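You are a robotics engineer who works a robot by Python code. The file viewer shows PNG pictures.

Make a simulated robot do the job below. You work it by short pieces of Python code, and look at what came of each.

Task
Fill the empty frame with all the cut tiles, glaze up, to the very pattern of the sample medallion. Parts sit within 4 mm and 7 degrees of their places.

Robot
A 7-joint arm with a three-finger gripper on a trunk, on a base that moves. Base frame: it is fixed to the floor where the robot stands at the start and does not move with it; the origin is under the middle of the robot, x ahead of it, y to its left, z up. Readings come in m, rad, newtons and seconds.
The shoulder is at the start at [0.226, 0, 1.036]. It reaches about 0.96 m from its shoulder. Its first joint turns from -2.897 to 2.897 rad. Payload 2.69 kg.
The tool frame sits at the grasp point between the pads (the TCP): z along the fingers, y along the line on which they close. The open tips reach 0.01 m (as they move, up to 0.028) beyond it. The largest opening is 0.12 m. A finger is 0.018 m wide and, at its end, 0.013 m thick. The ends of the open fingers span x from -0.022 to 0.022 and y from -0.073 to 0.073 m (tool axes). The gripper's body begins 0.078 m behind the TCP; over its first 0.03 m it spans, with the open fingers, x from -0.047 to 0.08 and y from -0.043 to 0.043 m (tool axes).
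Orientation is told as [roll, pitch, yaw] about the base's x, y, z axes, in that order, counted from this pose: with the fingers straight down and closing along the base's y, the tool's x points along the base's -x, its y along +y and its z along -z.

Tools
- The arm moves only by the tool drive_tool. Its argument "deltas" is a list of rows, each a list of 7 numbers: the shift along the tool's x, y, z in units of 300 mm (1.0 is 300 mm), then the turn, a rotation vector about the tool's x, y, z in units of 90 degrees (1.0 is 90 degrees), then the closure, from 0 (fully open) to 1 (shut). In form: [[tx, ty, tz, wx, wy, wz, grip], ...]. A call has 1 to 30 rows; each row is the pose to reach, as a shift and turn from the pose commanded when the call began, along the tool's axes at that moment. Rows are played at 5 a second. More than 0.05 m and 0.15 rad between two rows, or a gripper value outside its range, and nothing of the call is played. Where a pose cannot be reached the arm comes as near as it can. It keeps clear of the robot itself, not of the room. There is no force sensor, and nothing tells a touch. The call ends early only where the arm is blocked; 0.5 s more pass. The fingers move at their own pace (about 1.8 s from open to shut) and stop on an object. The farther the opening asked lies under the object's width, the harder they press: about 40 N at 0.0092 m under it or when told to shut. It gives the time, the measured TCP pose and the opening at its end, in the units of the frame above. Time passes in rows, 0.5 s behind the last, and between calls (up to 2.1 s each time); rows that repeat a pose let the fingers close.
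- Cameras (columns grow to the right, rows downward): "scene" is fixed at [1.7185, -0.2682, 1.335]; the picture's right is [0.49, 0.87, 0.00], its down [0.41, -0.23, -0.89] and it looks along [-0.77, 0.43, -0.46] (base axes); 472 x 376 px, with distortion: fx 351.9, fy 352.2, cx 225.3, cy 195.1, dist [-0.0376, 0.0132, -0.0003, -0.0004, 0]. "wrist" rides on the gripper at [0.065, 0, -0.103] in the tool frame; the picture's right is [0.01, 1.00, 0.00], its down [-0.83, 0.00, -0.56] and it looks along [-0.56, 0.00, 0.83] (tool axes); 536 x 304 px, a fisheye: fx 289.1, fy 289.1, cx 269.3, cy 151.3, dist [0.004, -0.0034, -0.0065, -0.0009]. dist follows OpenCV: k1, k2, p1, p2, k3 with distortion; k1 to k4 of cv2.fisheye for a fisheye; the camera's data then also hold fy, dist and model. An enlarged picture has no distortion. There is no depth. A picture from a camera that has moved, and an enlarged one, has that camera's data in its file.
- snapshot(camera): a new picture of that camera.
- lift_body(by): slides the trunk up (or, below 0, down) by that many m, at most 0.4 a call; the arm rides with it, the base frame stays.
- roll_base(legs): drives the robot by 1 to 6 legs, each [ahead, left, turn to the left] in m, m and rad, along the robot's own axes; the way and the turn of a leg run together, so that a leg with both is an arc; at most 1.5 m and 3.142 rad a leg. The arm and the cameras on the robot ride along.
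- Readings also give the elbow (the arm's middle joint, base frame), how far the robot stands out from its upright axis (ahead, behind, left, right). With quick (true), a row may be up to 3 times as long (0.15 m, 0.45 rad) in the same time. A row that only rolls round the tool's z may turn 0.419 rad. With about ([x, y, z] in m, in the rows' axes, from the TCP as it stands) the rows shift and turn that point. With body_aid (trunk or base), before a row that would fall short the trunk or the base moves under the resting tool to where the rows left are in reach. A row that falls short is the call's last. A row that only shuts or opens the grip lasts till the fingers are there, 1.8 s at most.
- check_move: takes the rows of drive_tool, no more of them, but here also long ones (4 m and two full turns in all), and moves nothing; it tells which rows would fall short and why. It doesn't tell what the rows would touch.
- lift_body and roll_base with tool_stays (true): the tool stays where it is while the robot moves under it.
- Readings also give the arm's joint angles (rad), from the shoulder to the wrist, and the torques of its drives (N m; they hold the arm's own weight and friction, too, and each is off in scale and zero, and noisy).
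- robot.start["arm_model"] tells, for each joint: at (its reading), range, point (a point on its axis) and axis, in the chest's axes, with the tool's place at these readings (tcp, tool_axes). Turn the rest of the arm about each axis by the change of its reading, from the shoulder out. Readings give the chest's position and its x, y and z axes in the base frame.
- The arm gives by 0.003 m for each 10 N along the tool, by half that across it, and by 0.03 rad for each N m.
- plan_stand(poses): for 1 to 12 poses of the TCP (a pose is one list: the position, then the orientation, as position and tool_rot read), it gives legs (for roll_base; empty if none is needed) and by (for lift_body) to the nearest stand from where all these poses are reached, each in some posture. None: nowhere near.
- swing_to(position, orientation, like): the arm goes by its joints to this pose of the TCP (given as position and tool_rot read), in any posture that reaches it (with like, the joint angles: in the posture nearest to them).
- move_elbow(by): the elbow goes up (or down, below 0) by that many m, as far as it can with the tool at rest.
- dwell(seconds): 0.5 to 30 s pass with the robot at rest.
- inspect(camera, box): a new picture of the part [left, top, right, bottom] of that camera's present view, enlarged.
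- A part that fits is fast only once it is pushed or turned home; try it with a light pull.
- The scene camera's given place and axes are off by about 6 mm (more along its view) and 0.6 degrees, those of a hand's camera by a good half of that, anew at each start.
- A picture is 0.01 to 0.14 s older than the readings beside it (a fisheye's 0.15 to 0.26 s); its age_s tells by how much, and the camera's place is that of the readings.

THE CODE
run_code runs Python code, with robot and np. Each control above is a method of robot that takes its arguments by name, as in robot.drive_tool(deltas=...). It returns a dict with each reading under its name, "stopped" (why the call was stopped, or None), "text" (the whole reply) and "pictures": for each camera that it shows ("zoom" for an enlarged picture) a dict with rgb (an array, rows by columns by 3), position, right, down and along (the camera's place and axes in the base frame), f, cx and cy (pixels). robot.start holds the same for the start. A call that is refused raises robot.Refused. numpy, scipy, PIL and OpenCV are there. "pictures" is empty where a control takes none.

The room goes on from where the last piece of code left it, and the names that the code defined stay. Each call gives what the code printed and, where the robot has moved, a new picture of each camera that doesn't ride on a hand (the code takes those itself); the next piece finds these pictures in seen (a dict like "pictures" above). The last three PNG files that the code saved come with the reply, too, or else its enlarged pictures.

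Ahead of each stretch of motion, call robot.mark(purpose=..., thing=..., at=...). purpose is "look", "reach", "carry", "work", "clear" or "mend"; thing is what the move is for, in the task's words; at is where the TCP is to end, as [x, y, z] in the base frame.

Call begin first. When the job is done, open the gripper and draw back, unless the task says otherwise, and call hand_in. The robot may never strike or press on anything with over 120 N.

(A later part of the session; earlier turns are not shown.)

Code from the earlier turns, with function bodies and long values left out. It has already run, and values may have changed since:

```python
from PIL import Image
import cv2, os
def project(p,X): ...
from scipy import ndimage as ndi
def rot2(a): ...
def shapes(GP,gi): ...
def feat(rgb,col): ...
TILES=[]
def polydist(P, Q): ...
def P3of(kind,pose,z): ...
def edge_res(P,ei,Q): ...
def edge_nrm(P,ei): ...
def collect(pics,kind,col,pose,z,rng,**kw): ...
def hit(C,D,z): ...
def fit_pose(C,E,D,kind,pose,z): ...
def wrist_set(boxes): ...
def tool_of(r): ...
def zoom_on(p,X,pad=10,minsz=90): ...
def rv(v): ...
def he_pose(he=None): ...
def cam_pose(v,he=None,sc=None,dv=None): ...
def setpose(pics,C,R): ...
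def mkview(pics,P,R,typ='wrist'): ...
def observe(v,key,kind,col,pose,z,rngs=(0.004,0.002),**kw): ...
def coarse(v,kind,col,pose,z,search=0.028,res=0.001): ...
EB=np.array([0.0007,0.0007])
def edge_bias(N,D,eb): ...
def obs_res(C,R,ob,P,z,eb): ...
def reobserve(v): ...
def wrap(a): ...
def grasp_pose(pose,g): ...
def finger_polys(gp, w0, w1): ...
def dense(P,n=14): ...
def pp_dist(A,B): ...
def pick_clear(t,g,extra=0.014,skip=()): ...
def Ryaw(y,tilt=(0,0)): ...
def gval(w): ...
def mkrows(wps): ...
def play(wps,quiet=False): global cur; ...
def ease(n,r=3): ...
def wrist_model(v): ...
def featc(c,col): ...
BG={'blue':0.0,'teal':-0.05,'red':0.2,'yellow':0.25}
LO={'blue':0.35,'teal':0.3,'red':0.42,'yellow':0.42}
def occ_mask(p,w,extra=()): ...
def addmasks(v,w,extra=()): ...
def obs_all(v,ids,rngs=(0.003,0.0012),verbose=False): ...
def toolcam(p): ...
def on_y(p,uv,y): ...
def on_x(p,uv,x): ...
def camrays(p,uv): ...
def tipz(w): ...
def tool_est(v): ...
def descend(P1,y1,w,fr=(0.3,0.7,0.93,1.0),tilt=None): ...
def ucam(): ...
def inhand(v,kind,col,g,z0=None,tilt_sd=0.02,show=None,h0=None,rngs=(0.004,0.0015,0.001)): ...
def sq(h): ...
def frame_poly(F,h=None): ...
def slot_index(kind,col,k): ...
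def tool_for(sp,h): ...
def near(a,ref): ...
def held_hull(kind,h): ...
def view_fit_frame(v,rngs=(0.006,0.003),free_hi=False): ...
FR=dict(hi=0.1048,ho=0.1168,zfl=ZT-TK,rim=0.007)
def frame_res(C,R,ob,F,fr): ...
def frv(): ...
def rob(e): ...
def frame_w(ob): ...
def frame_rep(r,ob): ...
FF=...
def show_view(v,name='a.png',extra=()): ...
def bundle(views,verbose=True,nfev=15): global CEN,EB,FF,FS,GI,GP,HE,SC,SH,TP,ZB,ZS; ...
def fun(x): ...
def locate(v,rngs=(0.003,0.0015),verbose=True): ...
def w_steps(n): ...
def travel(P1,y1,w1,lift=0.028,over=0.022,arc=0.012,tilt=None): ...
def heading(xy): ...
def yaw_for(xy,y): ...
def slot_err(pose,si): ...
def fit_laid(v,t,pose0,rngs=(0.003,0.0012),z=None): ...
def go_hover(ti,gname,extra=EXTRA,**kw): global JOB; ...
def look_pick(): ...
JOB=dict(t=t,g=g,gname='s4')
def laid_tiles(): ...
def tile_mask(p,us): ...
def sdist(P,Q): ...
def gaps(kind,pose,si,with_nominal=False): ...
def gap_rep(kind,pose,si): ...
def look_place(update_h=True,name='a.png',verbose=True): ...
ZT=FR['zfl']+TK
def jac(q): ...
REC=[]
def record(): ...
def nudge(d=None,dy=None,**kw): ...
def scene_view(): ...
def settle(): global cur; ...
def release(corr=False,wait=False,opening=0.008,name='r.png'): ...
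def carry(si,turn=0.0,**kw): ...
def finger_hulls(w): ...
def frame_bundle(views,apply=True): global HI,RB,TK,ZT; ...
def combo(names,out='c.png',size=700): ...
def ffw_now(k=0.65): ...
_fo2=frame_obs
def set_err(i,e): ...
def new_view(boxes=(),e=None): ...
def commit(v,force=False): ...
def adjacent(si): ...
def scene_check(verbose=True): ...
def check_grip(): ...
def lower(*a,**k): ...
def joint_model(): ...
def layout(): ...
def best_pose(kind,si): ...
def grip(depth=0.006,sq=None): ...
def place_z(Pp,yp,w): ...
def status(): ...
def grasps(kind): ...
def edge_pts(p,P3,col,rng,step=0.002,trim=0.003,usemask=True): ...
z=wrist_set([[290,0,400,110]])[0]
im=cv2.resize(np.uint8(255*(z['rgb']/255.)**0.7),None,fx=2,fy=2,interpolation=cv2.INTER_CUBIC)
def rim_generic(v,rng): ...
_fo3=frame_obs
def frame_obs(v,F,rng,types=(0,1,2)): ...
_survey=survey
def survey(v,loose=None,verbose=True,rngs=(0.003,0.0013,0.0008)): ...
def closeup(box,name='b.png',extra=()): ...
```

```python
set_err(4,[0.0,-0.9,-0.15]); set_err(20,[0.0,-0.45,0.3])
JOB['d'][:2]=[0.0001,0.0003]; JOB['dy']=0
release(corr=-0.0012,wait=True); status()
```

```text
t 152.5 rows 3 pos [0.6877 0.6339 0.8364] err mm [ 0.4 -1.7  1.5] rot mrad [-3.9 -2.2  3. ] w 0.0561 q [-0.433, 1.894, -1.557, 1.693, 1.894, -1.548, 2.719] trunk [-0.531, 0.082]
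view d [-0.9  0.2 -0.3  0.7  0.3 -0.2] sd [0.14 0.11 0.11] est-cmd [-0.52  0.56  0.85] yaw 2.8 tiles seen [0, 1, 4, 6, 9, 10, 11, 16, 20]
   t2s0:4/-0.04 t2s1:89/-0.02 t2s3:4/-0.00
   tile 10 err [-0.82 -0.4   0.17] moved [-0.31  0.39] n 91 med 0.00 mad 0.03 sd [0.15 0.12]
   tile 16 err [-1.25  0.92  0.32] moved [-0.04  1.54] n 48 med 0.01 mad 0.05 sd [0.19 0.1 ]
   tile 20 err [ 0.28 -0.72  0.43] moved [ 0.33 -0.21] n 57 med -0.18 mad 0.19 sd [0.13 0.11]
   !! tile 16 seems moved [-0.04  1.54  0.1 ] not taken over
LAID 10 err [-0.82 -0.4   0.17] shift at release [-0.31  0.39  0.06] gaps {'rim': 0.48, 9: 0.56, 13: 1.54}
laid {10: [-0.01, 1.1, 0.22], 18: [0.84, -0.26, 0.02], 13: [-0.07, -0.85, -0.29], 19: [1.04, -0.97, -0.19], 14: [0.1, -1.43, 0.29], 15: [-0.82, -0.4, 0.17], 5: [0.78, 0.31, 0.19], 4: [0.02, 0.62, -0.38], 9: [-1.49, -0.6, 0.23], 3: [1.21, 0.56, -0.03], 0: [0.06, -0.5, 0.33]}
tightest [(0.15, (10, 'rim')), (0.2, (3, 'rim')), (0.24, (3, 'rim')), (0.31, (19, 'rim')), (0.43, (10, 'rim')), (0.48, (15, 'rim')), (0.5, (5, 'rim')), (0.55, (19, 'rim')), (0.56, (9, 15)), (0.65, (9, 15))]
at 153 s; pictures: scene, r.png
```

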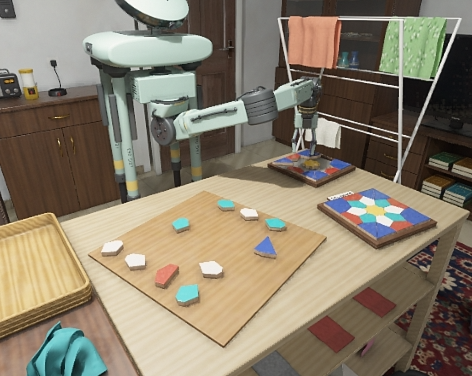

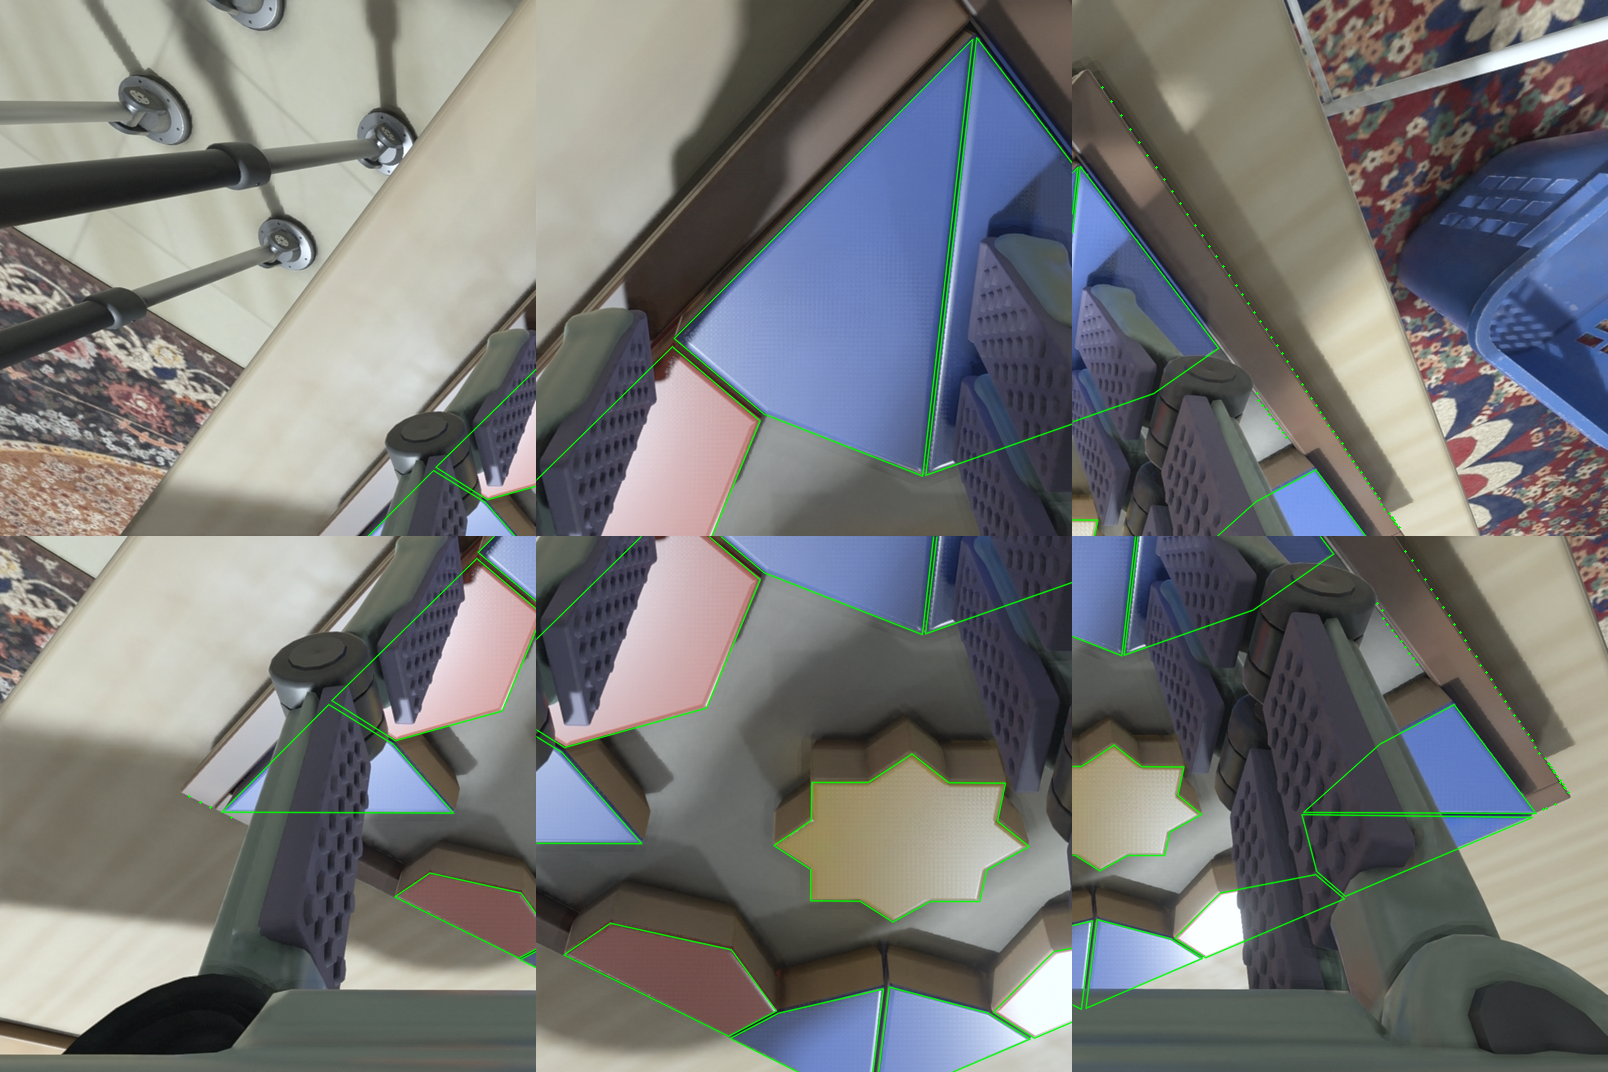

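```python
TILES[16]['sd']=0.0006
go_hover(7,'apex')
BOXH=[170,35,370,235]
grip(depth=0.0046); check_grip(); os.remove('p.png')
OFF=np.array([-0.0003,0.0,0.0005])
carry(slot_index('red','red',1))
```

```text
tile 7 red clear (0.01791539172378822, 2) yaw -34 -> -52 q7 1.18
t 158.2 rows 24 pos [ 1.1053 -0.1026  0.8523] err mm [ 1.5 -0.2  0.6] rot mrad [-0.8 -0.6  4.1] w 0.0510 q [1.068, 1.73, -1.419, 1.3, 1.684, -1.759, 1.152] trunk [-0.531, 0.082]
seen [3, 7, 12] view d [ 0.3 -0.3 -0.  -1.2  0.5  0.1] est-cmd [ 1.9 -0.5  0.6] tile d [0.1 0.  1.2] n [22 18 37  9 16] mad 0.056 | to go [ -1.8   0.5 -26.6] -0.17 deg
t 159.9 rows 5 pos [ 1.1036 -0.1003  0.8246] err mm [ 1.6  1.6 -0.8] rot mrad [-3.9 -3.1 -0. ] w 0.0378 q [1.086, 1.698, -1.45, 1.344, 1.665, -1.716, 1.176] trunk [-0.531, 0.082]
width expected 0.0378
in hand: off mm [ 1.   -0.25] turn deg 0.25 depth 4.25 tilt mrad [-0.4 -0.5] n [33 19 53 19 33] mad 0.042 sd [0.07 0.03 1.78 0.14 2.73 2.36]
slot 8 ('red', 'red') aim [-0.6   0.28  0.01] {'rim': 1.14, 9: 2.1, 10: 1.74} yaw -52 -> 10 q7 1.74 (np.float64(0.8278963375210245), 'floor')
t 165.0 rows 24 pos [0.7632 0.6861 0.8491] err mm [-0.8 -0.7  1.7] rot mrad [ 3.8  1.7 -2.5] w 0.0378 q [-0.501, 1.848, -1.564, 1.37, 1.841, -1.63, 1.702] trunk [-0.531, 0.082]
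in hand: off mm [ 1.03 -0.29] turn deg 0.65 depth 4.12 tilt mrad [0.3 1.4] n [ 3 19 63 19 20] mad 0.054 sd [0.07 0.03 1.59 0.16 2.88 2.51]
view d [-0.5 -0.  -0.  -1.2 -1.1  1.1] sd [0.12 0.07 0.11] est-cmd [-0.64  0.82  1.25] yaw -1.3 tiles seen [0, 1, 4, 6, 9, 10, 11, 14, 16, 19, 20]
   t2s0:61/-0.05 t2s1:38/0.01 t2s3:12/-0.06
   tile 6 err [ 1.19 -1.18 -0.17] moved [ 0.18 -0.18] n 55 med -0.16 mad 0.24 sd [0.13 0.15]
   tile 16 err [-1.02  0.45  0.51] moved [0.28 1.12] n 39 med 0.06 mad 0.10 sd [0.11 0.14]
   tile 19 err [ 0.99  0.12 -0.21] moved [-0.14 -0.48] n 20 med 0.07 mad 0.07 sd [0.13 0.11]
aim [-0.5   0.27  0.03] now [-0.77  1.18  0.14] gaps now {'rim': 0.17, 9: 1.46, 10: 1.89} bottom over floor 20.7 | to go [  0.43  -0.85 -20.69] -0.11 deg floor
at 166 s; pictures: scene, a.png
```

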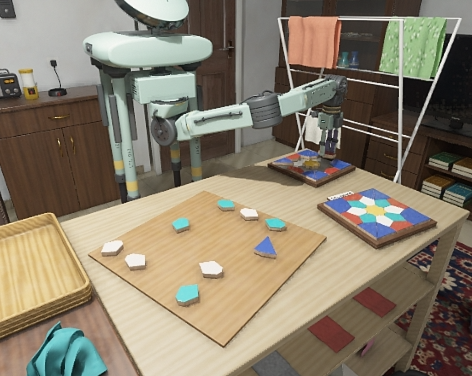

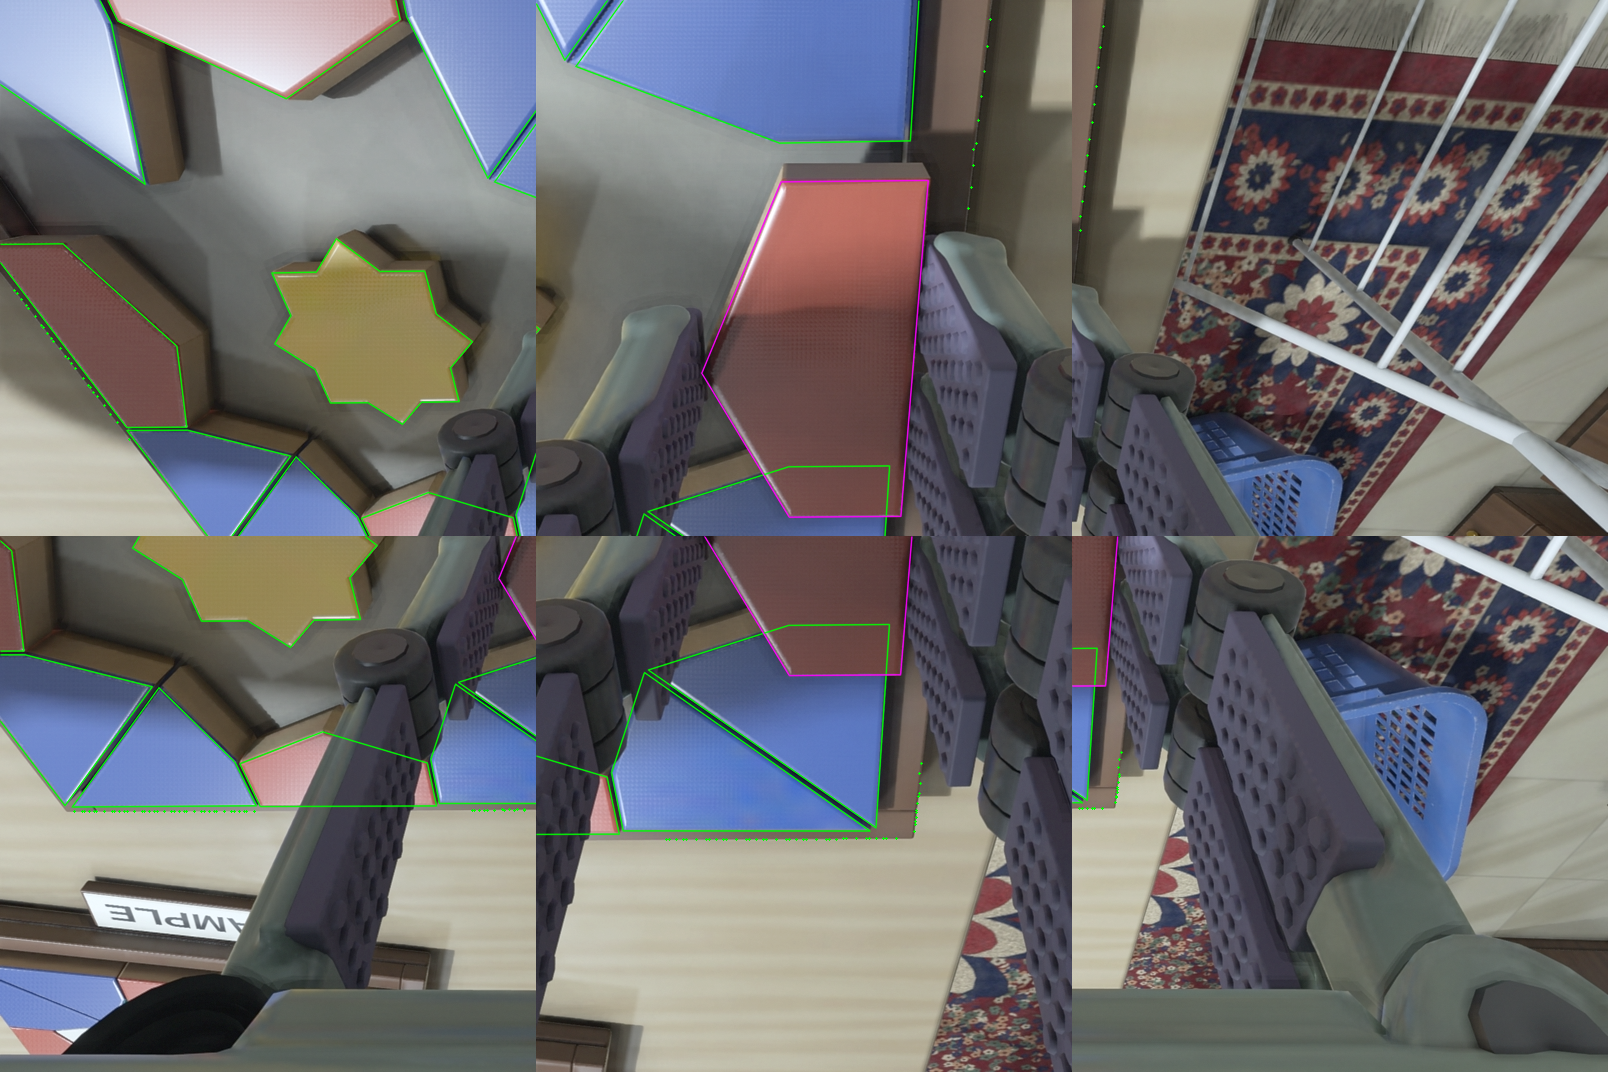

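```python
set_err(16,[-1.3,-0.4,0.3])
lower(dz=0.0003,ffw=np.array([0.0002,-0.0002,0.0003]))
```

```text
t 166.6 rows 4 pos [0.7633 0.6854 0.8277] err mm [-1.  -0.7  1. ] rot mrad [ 4.3 -1.3  1.4] w 0.0378 q [-0.492, 1.819, -1.576, 1.396, 1.813, -1.606, 1.714] trunk [-0.531, 0.082]
in hand: off mm [ 0.95 -0.12] turn deg 0.21 depth 4.58 tilt mrad [-0.8 -0.4] n [ 1 19 63 19 20] mad 0.039 sd [0.06 0.03 1.31 0.16 2.84 2.46]
view d [-1.  -0.5  0.4  0.3  0.1  1.3] sd [0.11 0.06 0.1 ] est-cmd [-1.23  0.3   1.4 ] yaw 0.7 tiles seen [0, 1, 4, 6, 9, 10, 11, 14, 16, 19, 20]
   t2s0:21/-0.01 t2s1:33/0.00
   tile 16 err [-1.    0.45  0.04] moved [0.14 0.89] n 29 med 0.01 mad 0.02 sd [0.13 0.13]
aim [-0.56  0.27  0.01] now [-1.34  0.19  0.03] gaps now {'rim': 1.22, 9: 1.02, 10: 2.4} bottom over floor 0.4 | to go [ 0.75  0.22 -0.34] -0.02 deg floor
dq [  9. -29. -14.  26. -26.  24.  12.] de [-0.58 -0.52  0.14  0.87 -0.9   2.07]
at 167 s; pictures: scene, a.png
```

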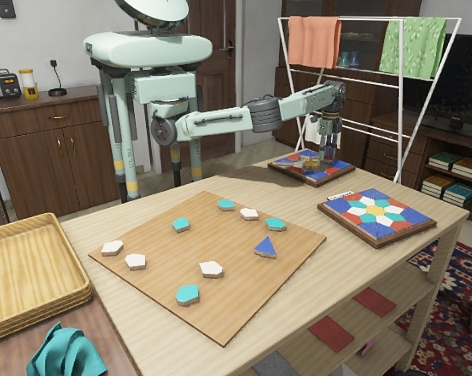

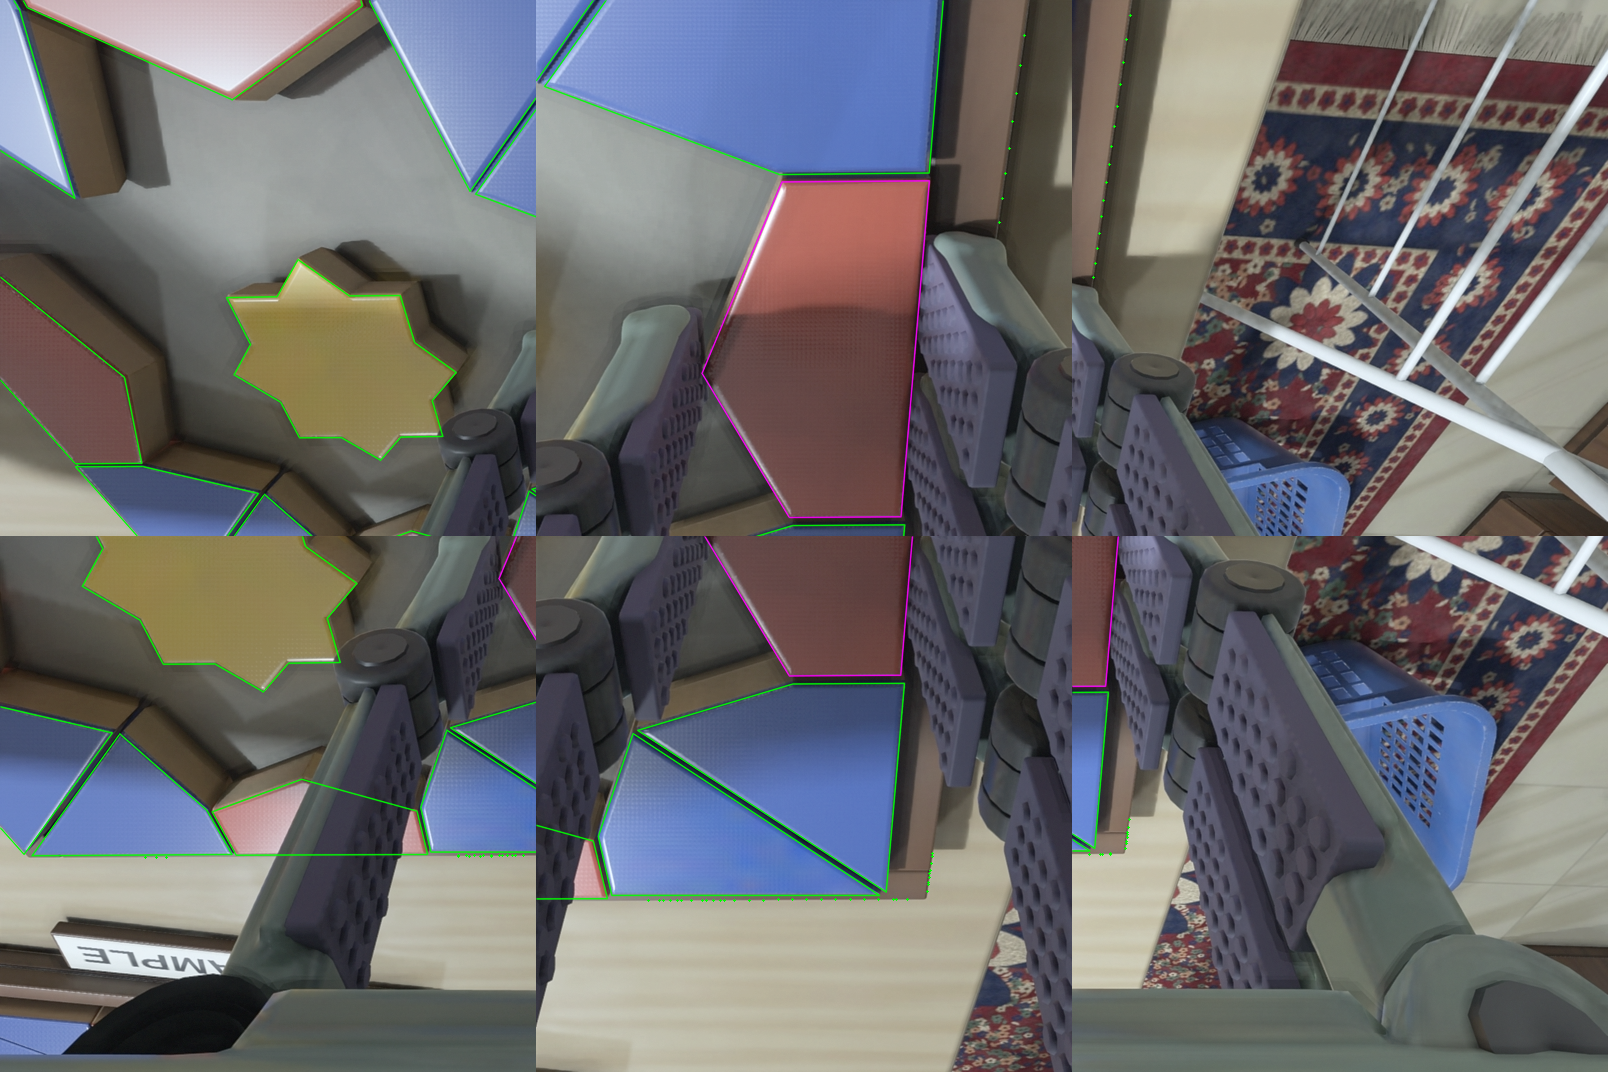

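```python
release(); status()
```

```text
t 167.7 rows 1 pos [0.7634 0.6855 0.8279] err mm [-0.9 -0.6  1.2] rot mrad [ 3.1 -0.5 -0.6] w 0.0453 q [-0.492, 1.819, -1.576, 1.396, 1.815, -1.606, 1.714] trunk [-0.531, 0.082]
view d [-1.  -0.5  0.4  0.2  0.   1.4] sd [0.11 0.06 0.09] est-cmd [-1.2   0.32  1.43] yaw 0.8 tiles seen [0, 1, 4, 6, 7, 9, 10, 11, 14, 16, 19, 20]
   t2s0:18/-0.04 t2s1:49/0.01
   tile 7 err [-1.16  0.27 -0.11] moved [0.17 0.12] n 109 med 0.03 mad 0.04 sd [0.14 0.07]
   tile 16 err [-0.66  0.64 -0.64] moved [0.37 0.69] n 40 med -0.01 mad 0.12 sd [0.12 0.12]
LAID 7 err [-1.16  0.27 -0.11] shift at release [ 0.17  0.12 -0.14] gaps {'rim': 1.09, 9: 0.92, 10: 2.21}
laid {10: [-0.14, 1.25, -0.0], 18: [0.95, -0.17, 0.13], 13: [-0.03, -0.79, -0.18], 19: [1.08, -1.07, -0.19], 8: [-1.16, 0.27, -0.11], 14: [0.17, -1.42, 0.33], 15: [-0.83, -0.39, 0.23], 5: [0.77, 0.24, 0.18], 4: [0.01, 0.67, -0.47], 9: [-0.9, 0.33, -0.23], 3: [1.13, 0.36, -0.11], 0: [0.08, -0.59, 0.27]}
tightest [(0.18, (10, 'rim')), (0.19, (10, 'rim')), (0.2, (19, 'rim')), (0.24, (3, 'rim')), (0.37, (3, 'rim')), (0.43, (15, 'rim')), (0.45, (19, 'rim')), (0.52, (5, 'rim')), (0.71, (15, 'rim')), (0.73, (14, 20))]
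at 168 s; pictures: scene, r.png
```

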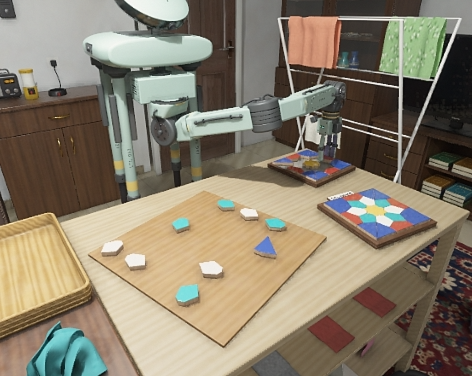

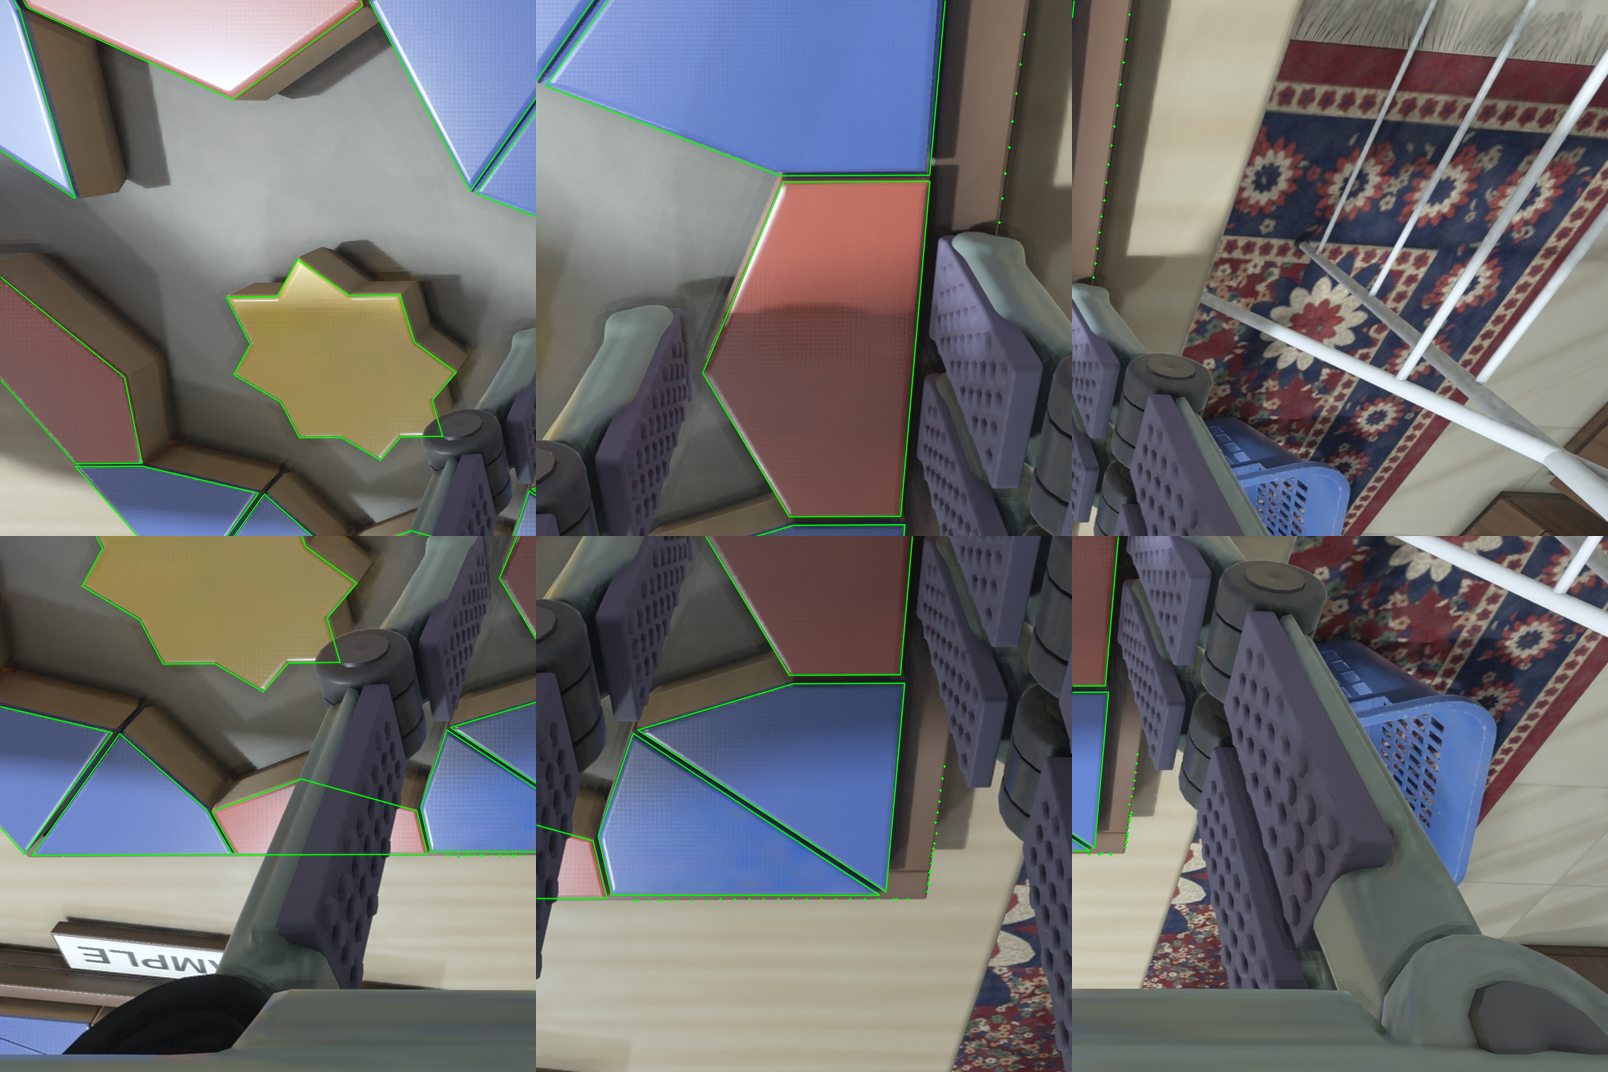

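```python
import os
if os.path.exists('r.png'): os.remove('r.png')
go_hover(5,'diag')
```

```text
tile 5 blue clear (0.06465878152357563, 8) yaw 10 -> -20 q7 1.09
t 172.1 rows 20 pos [1.1373 0.1446 0.8507] err mm [ 2.8  0.2 -0.6] rot mrad [ 1.8 -3.8  6.9] w 0.0626 q [0.7, 1.761, -1.45, 1.398, 1.738, -1.716, 1.059] trunk [-0.531, 0.082]
seen [3, 5] view d [-0.2 -0.7  0.1  0.1  0.3 -0.1] est-cmd [ 2.5 -0.5 -0.5] tile d [-0.1  0.4 -1. ] n [24 42 30  9] mad 0.028 | to go [ -2.6   0.9 -25.5] -0.45 deg
at 172 s; pictures: scene, p.png
```

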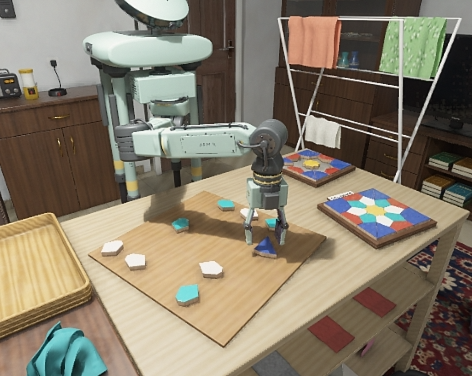

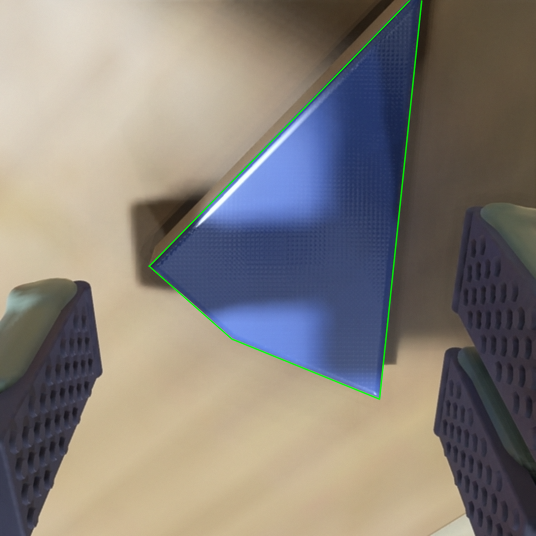

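```python
BOXH=[165,10,375,220]
grip(depth=0.0047); check_grip(); os.remove('p.png')
```

```text
t 174.1 rows 5 pos [1.132  0.146  0.8252] err mm [0.1 0.7 0.3] rot mrad [ 3.1 -3.3  4.8] w 0.0491 q [0.716, 1.742, -1.484, 1.438, 1.73, -1.674, 1.086] trunk [-0.531, 0.082]
width expected 0.0490
in hand: off mm [ 1.5  -0.18] turn deg -0.14 depth 4.51 tilt mrad [-0.8  0.6] n [32 57 66 20] mad 0.028 sd [0.07 0.03 1.04 0.13 2.64 2.53]
at 174 s; pictures: scene, 645_zoom.png
```

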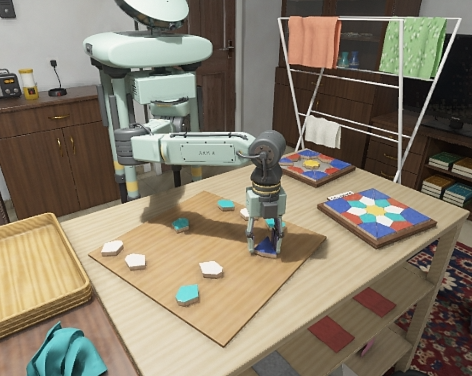

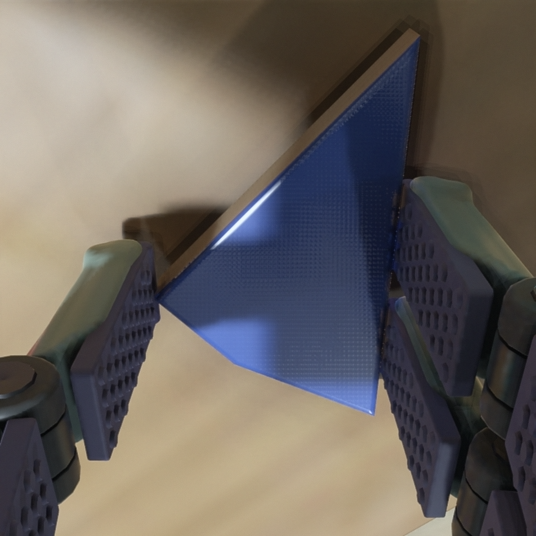

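```python
s=slot_index('blueB','blue',3); print(s)
OFF=np.array([0,0.0005,0.0005]); carry(s)
```

```text
20
slot 20 ('blueB', 'blue') aim [ 0.52 -0.51  0.21] {'rim': 0.76, 14: 0.74, 18: 1.62} yaw -20 -> 56 q7 1.16 (np.float64(0.8354917553197622), 'tiles')
t 178.0 rows 18 pos [0.7463 0.5066 0.8451] err mm [ 0.5  1.5 -1.6] rot mrad [ 2.7 -3.1 -2.1] w 0.0491 q [-0.021, 1.84, -1.382, 2.047, 1.89, -1.609, 1.126] trunk [-0.531, 0.082]
in hand: off mm [ 1.07 -0.01] turn deg -0.10 depth 5.06 tilt mrad [-2.6  3.3] n [32 59 66 20] mad 0.103 sd [0.08 0.04 1.53 0.17 2.87 2.79]
view d [-0.4 -0.9 -0.  -0.5 -1.   0.1] sd [0.08 0.04 0.11] est-cmd [ 0.02  0.95 -0.33] yaw -2.0 tiles seen [0, 1, 4, 6, 9, 10, 11, 14, 19, 20]
   t1s3:10/0.02 t2s0:15/-0.04 t2s1:4/0.03 t2s2:114/-0.03
aim [ 0.48 -0.5   0.13] now [ 0.51 -0.12  0.12] gaps now {'rim': 1.22, 14: 0.54, 18: 1.62} bottom over floor 19.4 | to go [  0.04  -0.38 -10.86] 0.01 deg tiles
at 179 s; pictures: scene, a.png
```

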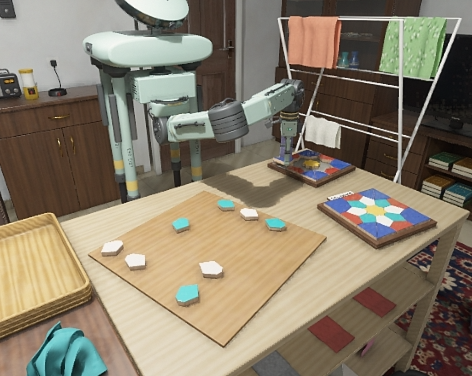

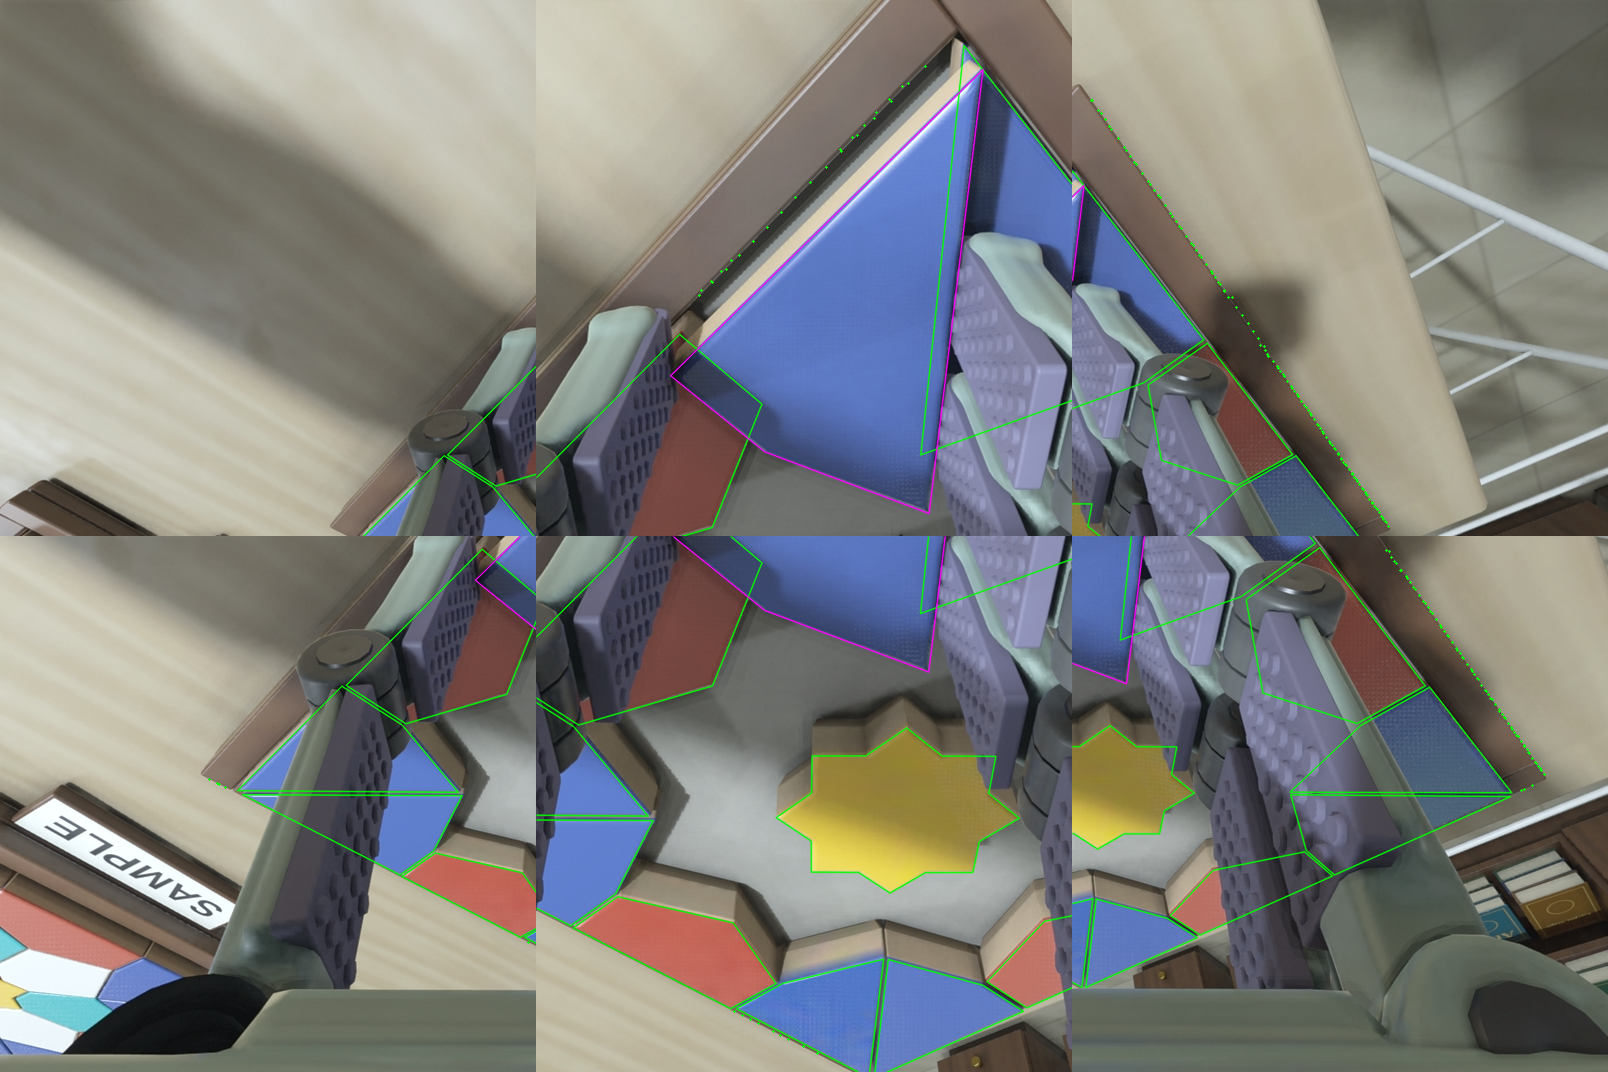

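```python
lower(dz=0.0002,ffw=np.zeros(3))
```

```text
t 179.6 rows 4 pos [0.7455 0.5055 0.8347] err mm [-0.3  0.7 -1.3] rot mrad [ 2.7 -3.1 -2.3] w 0.0491 q [-0.019, 1.826, -1.401, 2.063, 1.871, -1.595, 1.133] trunk [-0.531, 0.082]
in hand: off mm [ 0.95 -0.07] turn deg -0.12 depth 5.66 tilt mrad [-1.   1.2] n [32 62 66 20] mad 0.066 sd [0.08 0.04 1.65 0.15 2.9  2.81]
view d [-0.7 -1.5 -0.4 -0.3 -1.   0.3] sd [0.1  0.13 0.11] est-cmd [-0.61  0.01 -0.58] yaw -2.1 tiles seen [0, 1, 4, 6, 9, 10, 11, 14, 19, 20]
   t2s0:5/-0.06 t2s1:4/0.03 t2s2:114/0.01
   tile 1 err [ 0.59 -0.56 -0.19] moved [-0.29 -0.44] n 49 med -0.00 mad 0.08 sd [0.18 0.14]
aim [ 0.44 -0.5   0.15] now [-0.56 -1.52  0.13] gaps now {'rim': -0.19, 14: 0.77, 18: 2.48} bottom over floor 9.4 | to go [0.79 1.19 0.05] 0.02 deg tiles
dq [  2. -14. -19.  16. -21.  12.   7.] de [-0.63 -0.93 -0.25  0.21  0.04 -0.05]
at 180 s; pictures: scene, a.png
```

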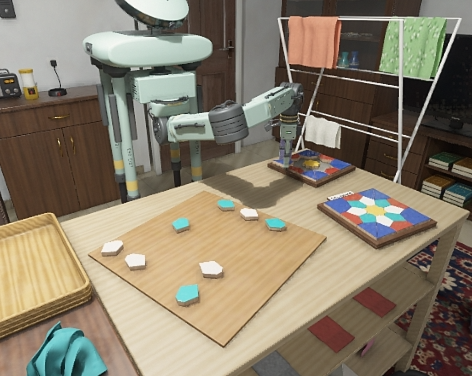

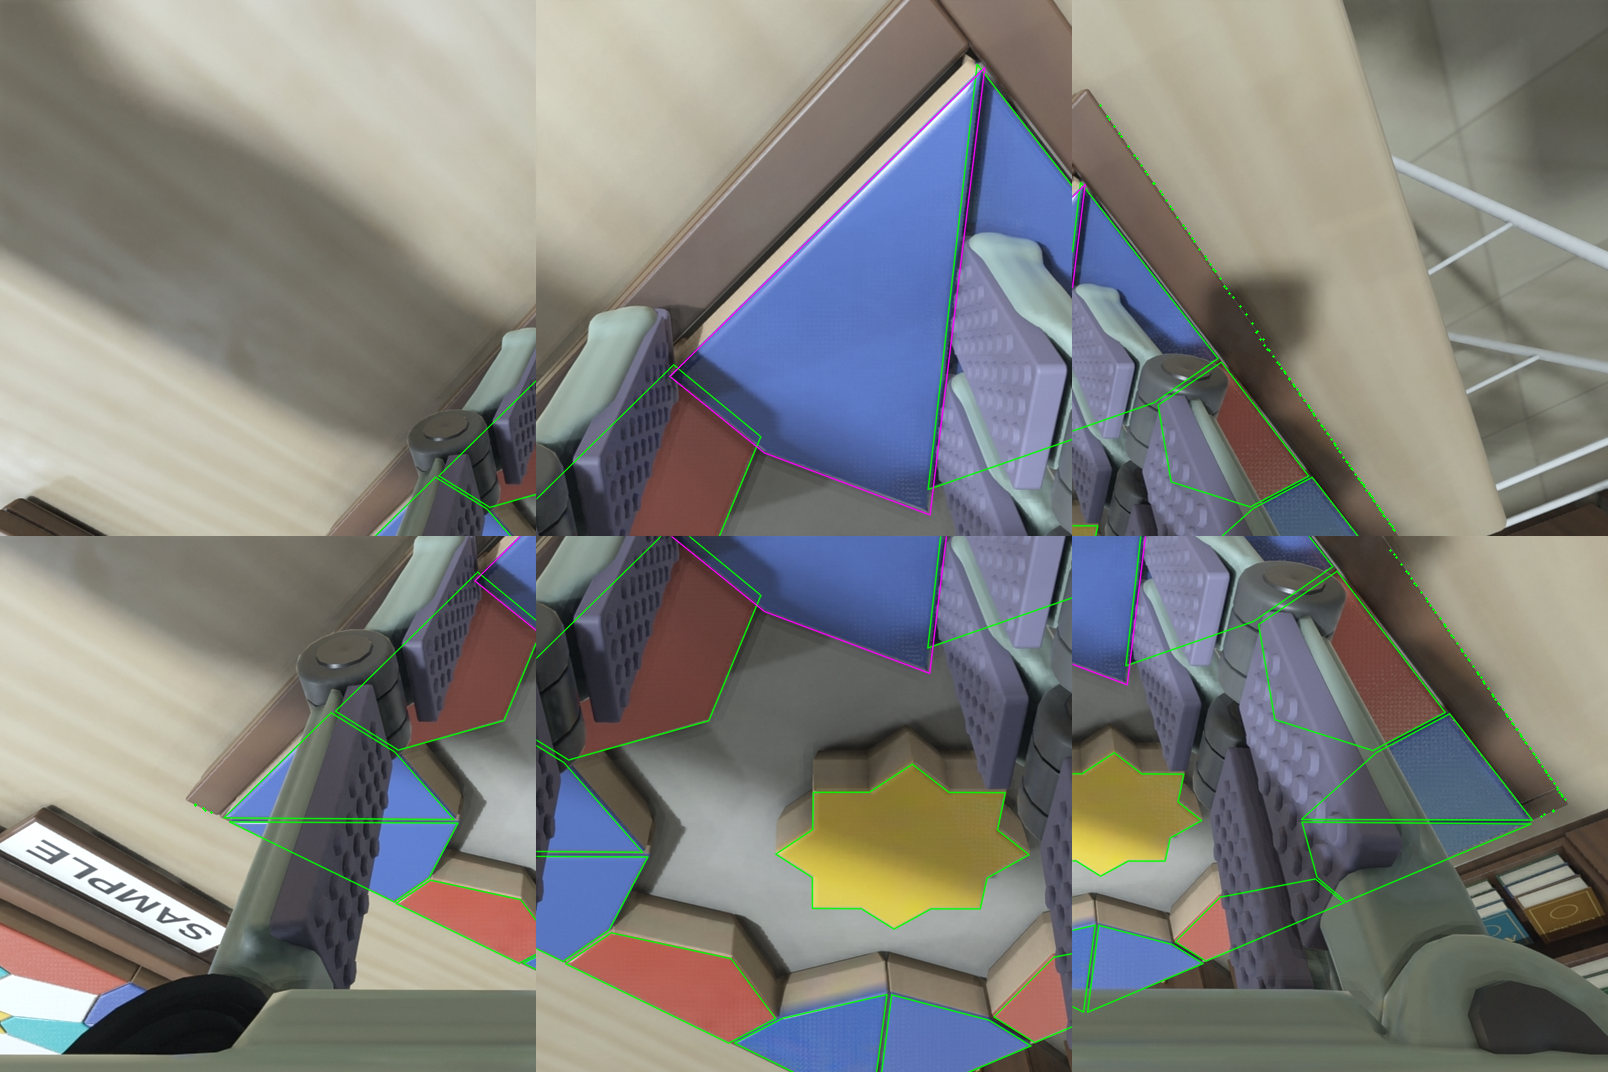

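```python
nudge(d=np.r_[JOB['d'][:2]*0.85,0.0],dy=0.0)
```

```text
t 180.9 rows 2 pos [0.7466 0.5058 0.836 ] err mm [ 0.1  0.  -0. ] rot mrad [ 2.7 -3.1 -2.3] w 0.0491 q [-0.019, 1.826, -1.4, 2.058, 1.871, -1.599, 1.129] trunk [-0.531, 0.082]
in hand: off mm [ 1.18 -0.16] turn deg -0.09 depth 5.25 tilt mrad [-0.6  0.8] n [32 76 66 20] mad 0.054 sd [0.07 0.04 1.4  0.14 2.88 2.83]
view d [ 0.2 -1.3  0.3 -0.6 -1.   0.5] sd [0.1  0.12 0.1 ] est-cmd [ 0.44 -0.17  0.68] yaw -1.8 tiles seen [0, 1, 4, 6, 9, 10, 11, 14, 19, 20]
   t2s0:5/-0.03 t2s1:4/0.00 t2s2:115/0.02
aim [ 0.45 -0.47  0.17] now [ 1.39 -0.98  0.16] gaps now {'rim': 0.33, 14: 1.8, 18: 0.56} bottom over floor 10.4 | to go [-1.02  0.33 -1.21] 0.02 deg tiles
at 181 s; pictures: scene, a.png
```

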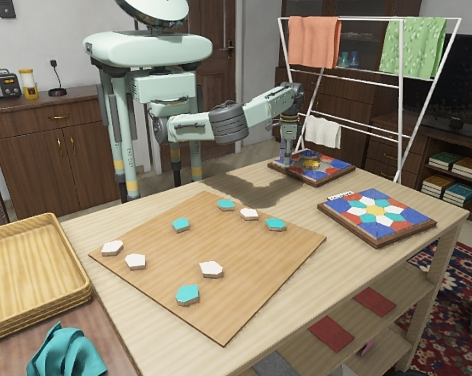

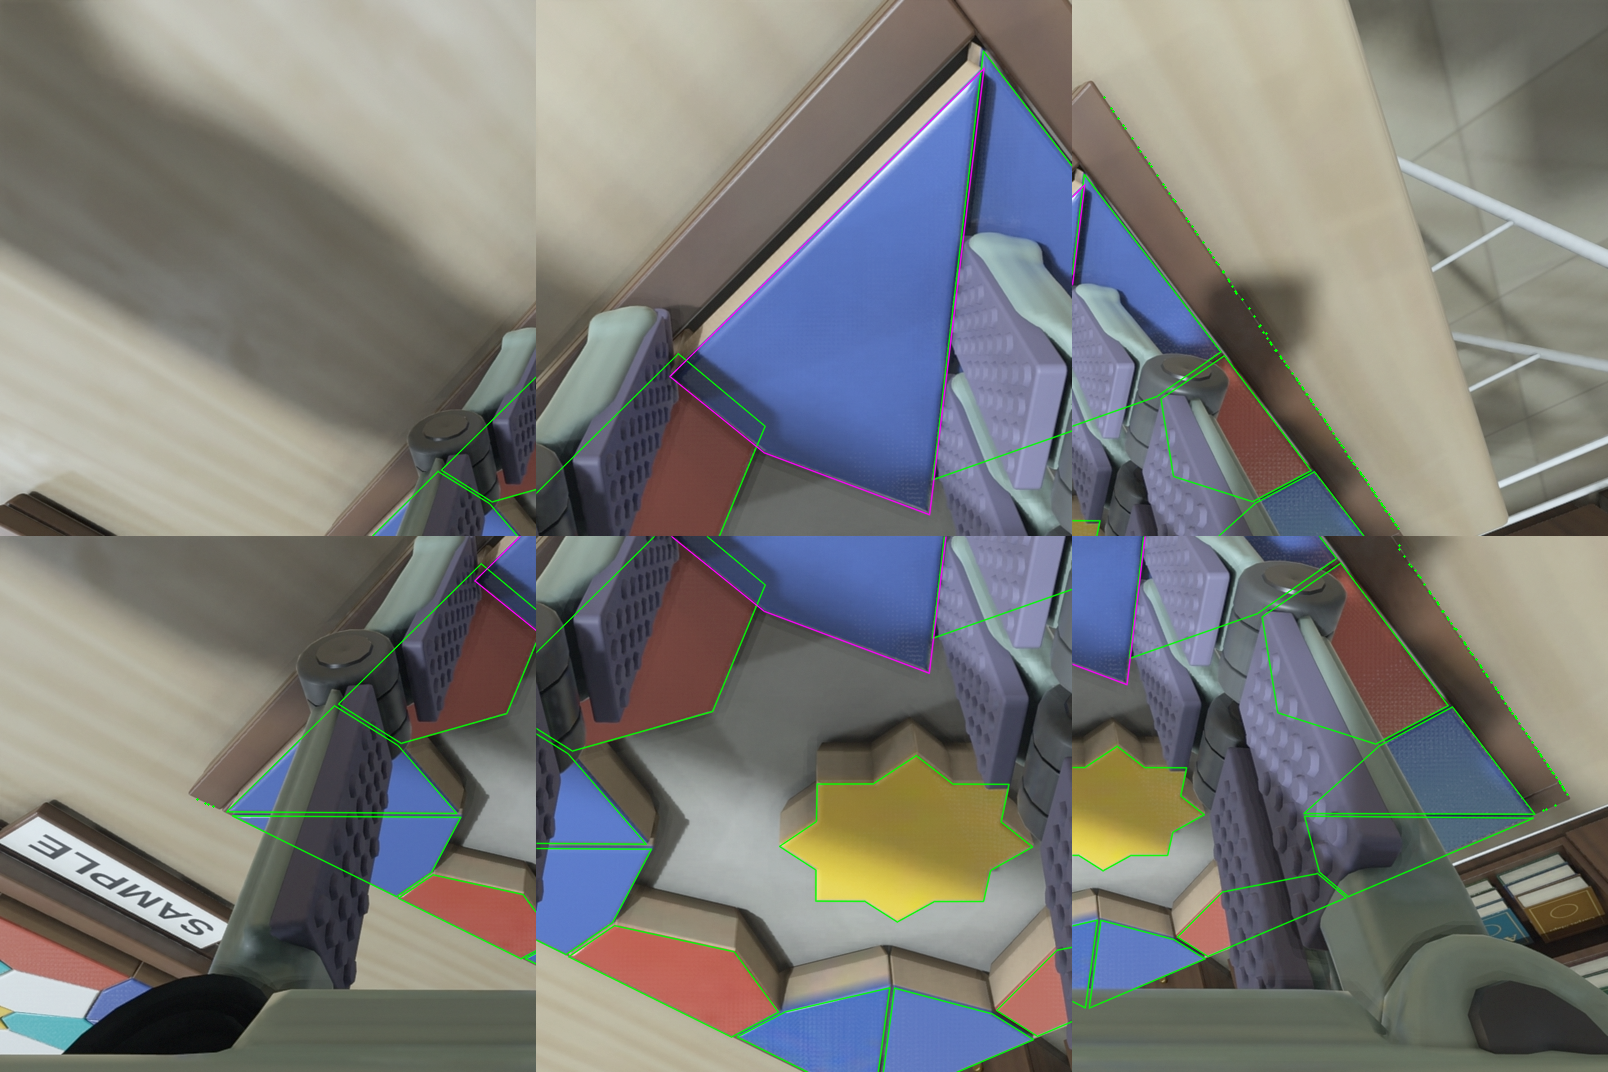

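```python
os.remove('a.png'); release(wait=True); status()
```

```text
t 181.5 rows 1 pos [0.7465 0.5058 0.8359] err mm [ 0.   0.  -0.1] rot mrad [ 2.7 -3.1 -2.3] w 0.0563 q [-0.019, 1.826, -1.4, 2.058, 1.871, -1.599, 1.129] trunk [-0.531, 0.082]
view d [-0.4 -1.3 -0.1 -0.4 -1.3 -0. ] sd [0.09 0.12 0.1 ] est-cmd [-0.19 -0.09  0.19] yaw -2.4 tiles seen [0, 1, 4, 5, 6, 9, 10, 11, 14, 19, 20]
   t2s0:5/-0.06 t2s1:4/0.01 t2s2:115/0.02
   tile 5 err [ 1.73 -0.1   1.21] moved [0.18 0.93] n 165 med 0.00 mad 0.06 sd [0.11 0.13]
LAID 5 err [ 1.73 -0.1   1.21] shift at release [0.18 0.93 1.06] gaps {'rim': 0.41, 14: 0.97, 18: 0.03}
laid {10: [-0.12, 1.09, -0.05], 18: [0.93, -0.49, 0.06], 13: [-0.13, -0.78, -0.11], 20: [1.73, -0.1, 1.21], 19: [1.03, -1.09, -0.08], 8: [-1.16, 0.27, -0.11], 14: [0.06, -1.37, 0.3], 15: [-0.87, -0.49, 0.28], 5: [0.85, 0.4, -0.0], 4: [0.01, 0.59, -0.35], 9: [-0.9, 0.33, -0.23], 3: [1.31, 0.44, -0.06], 0: [0.16, -0.39, 0.36]}
tightest [(0.01, (18, 20)), (0.08, (3, 'rim')), (0.16, (3, 'rim')), (0.28, (19, 'rim')), (0.32, (10, 'rim')), (0.34, (15, 'rim')), (0.37, (19, 'rim')), (0.38, (10, 'rim')), (0.38, (20, 'rim')), (0.49, (18, 20))]
at 182 s; pictures: scene, r.png
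```

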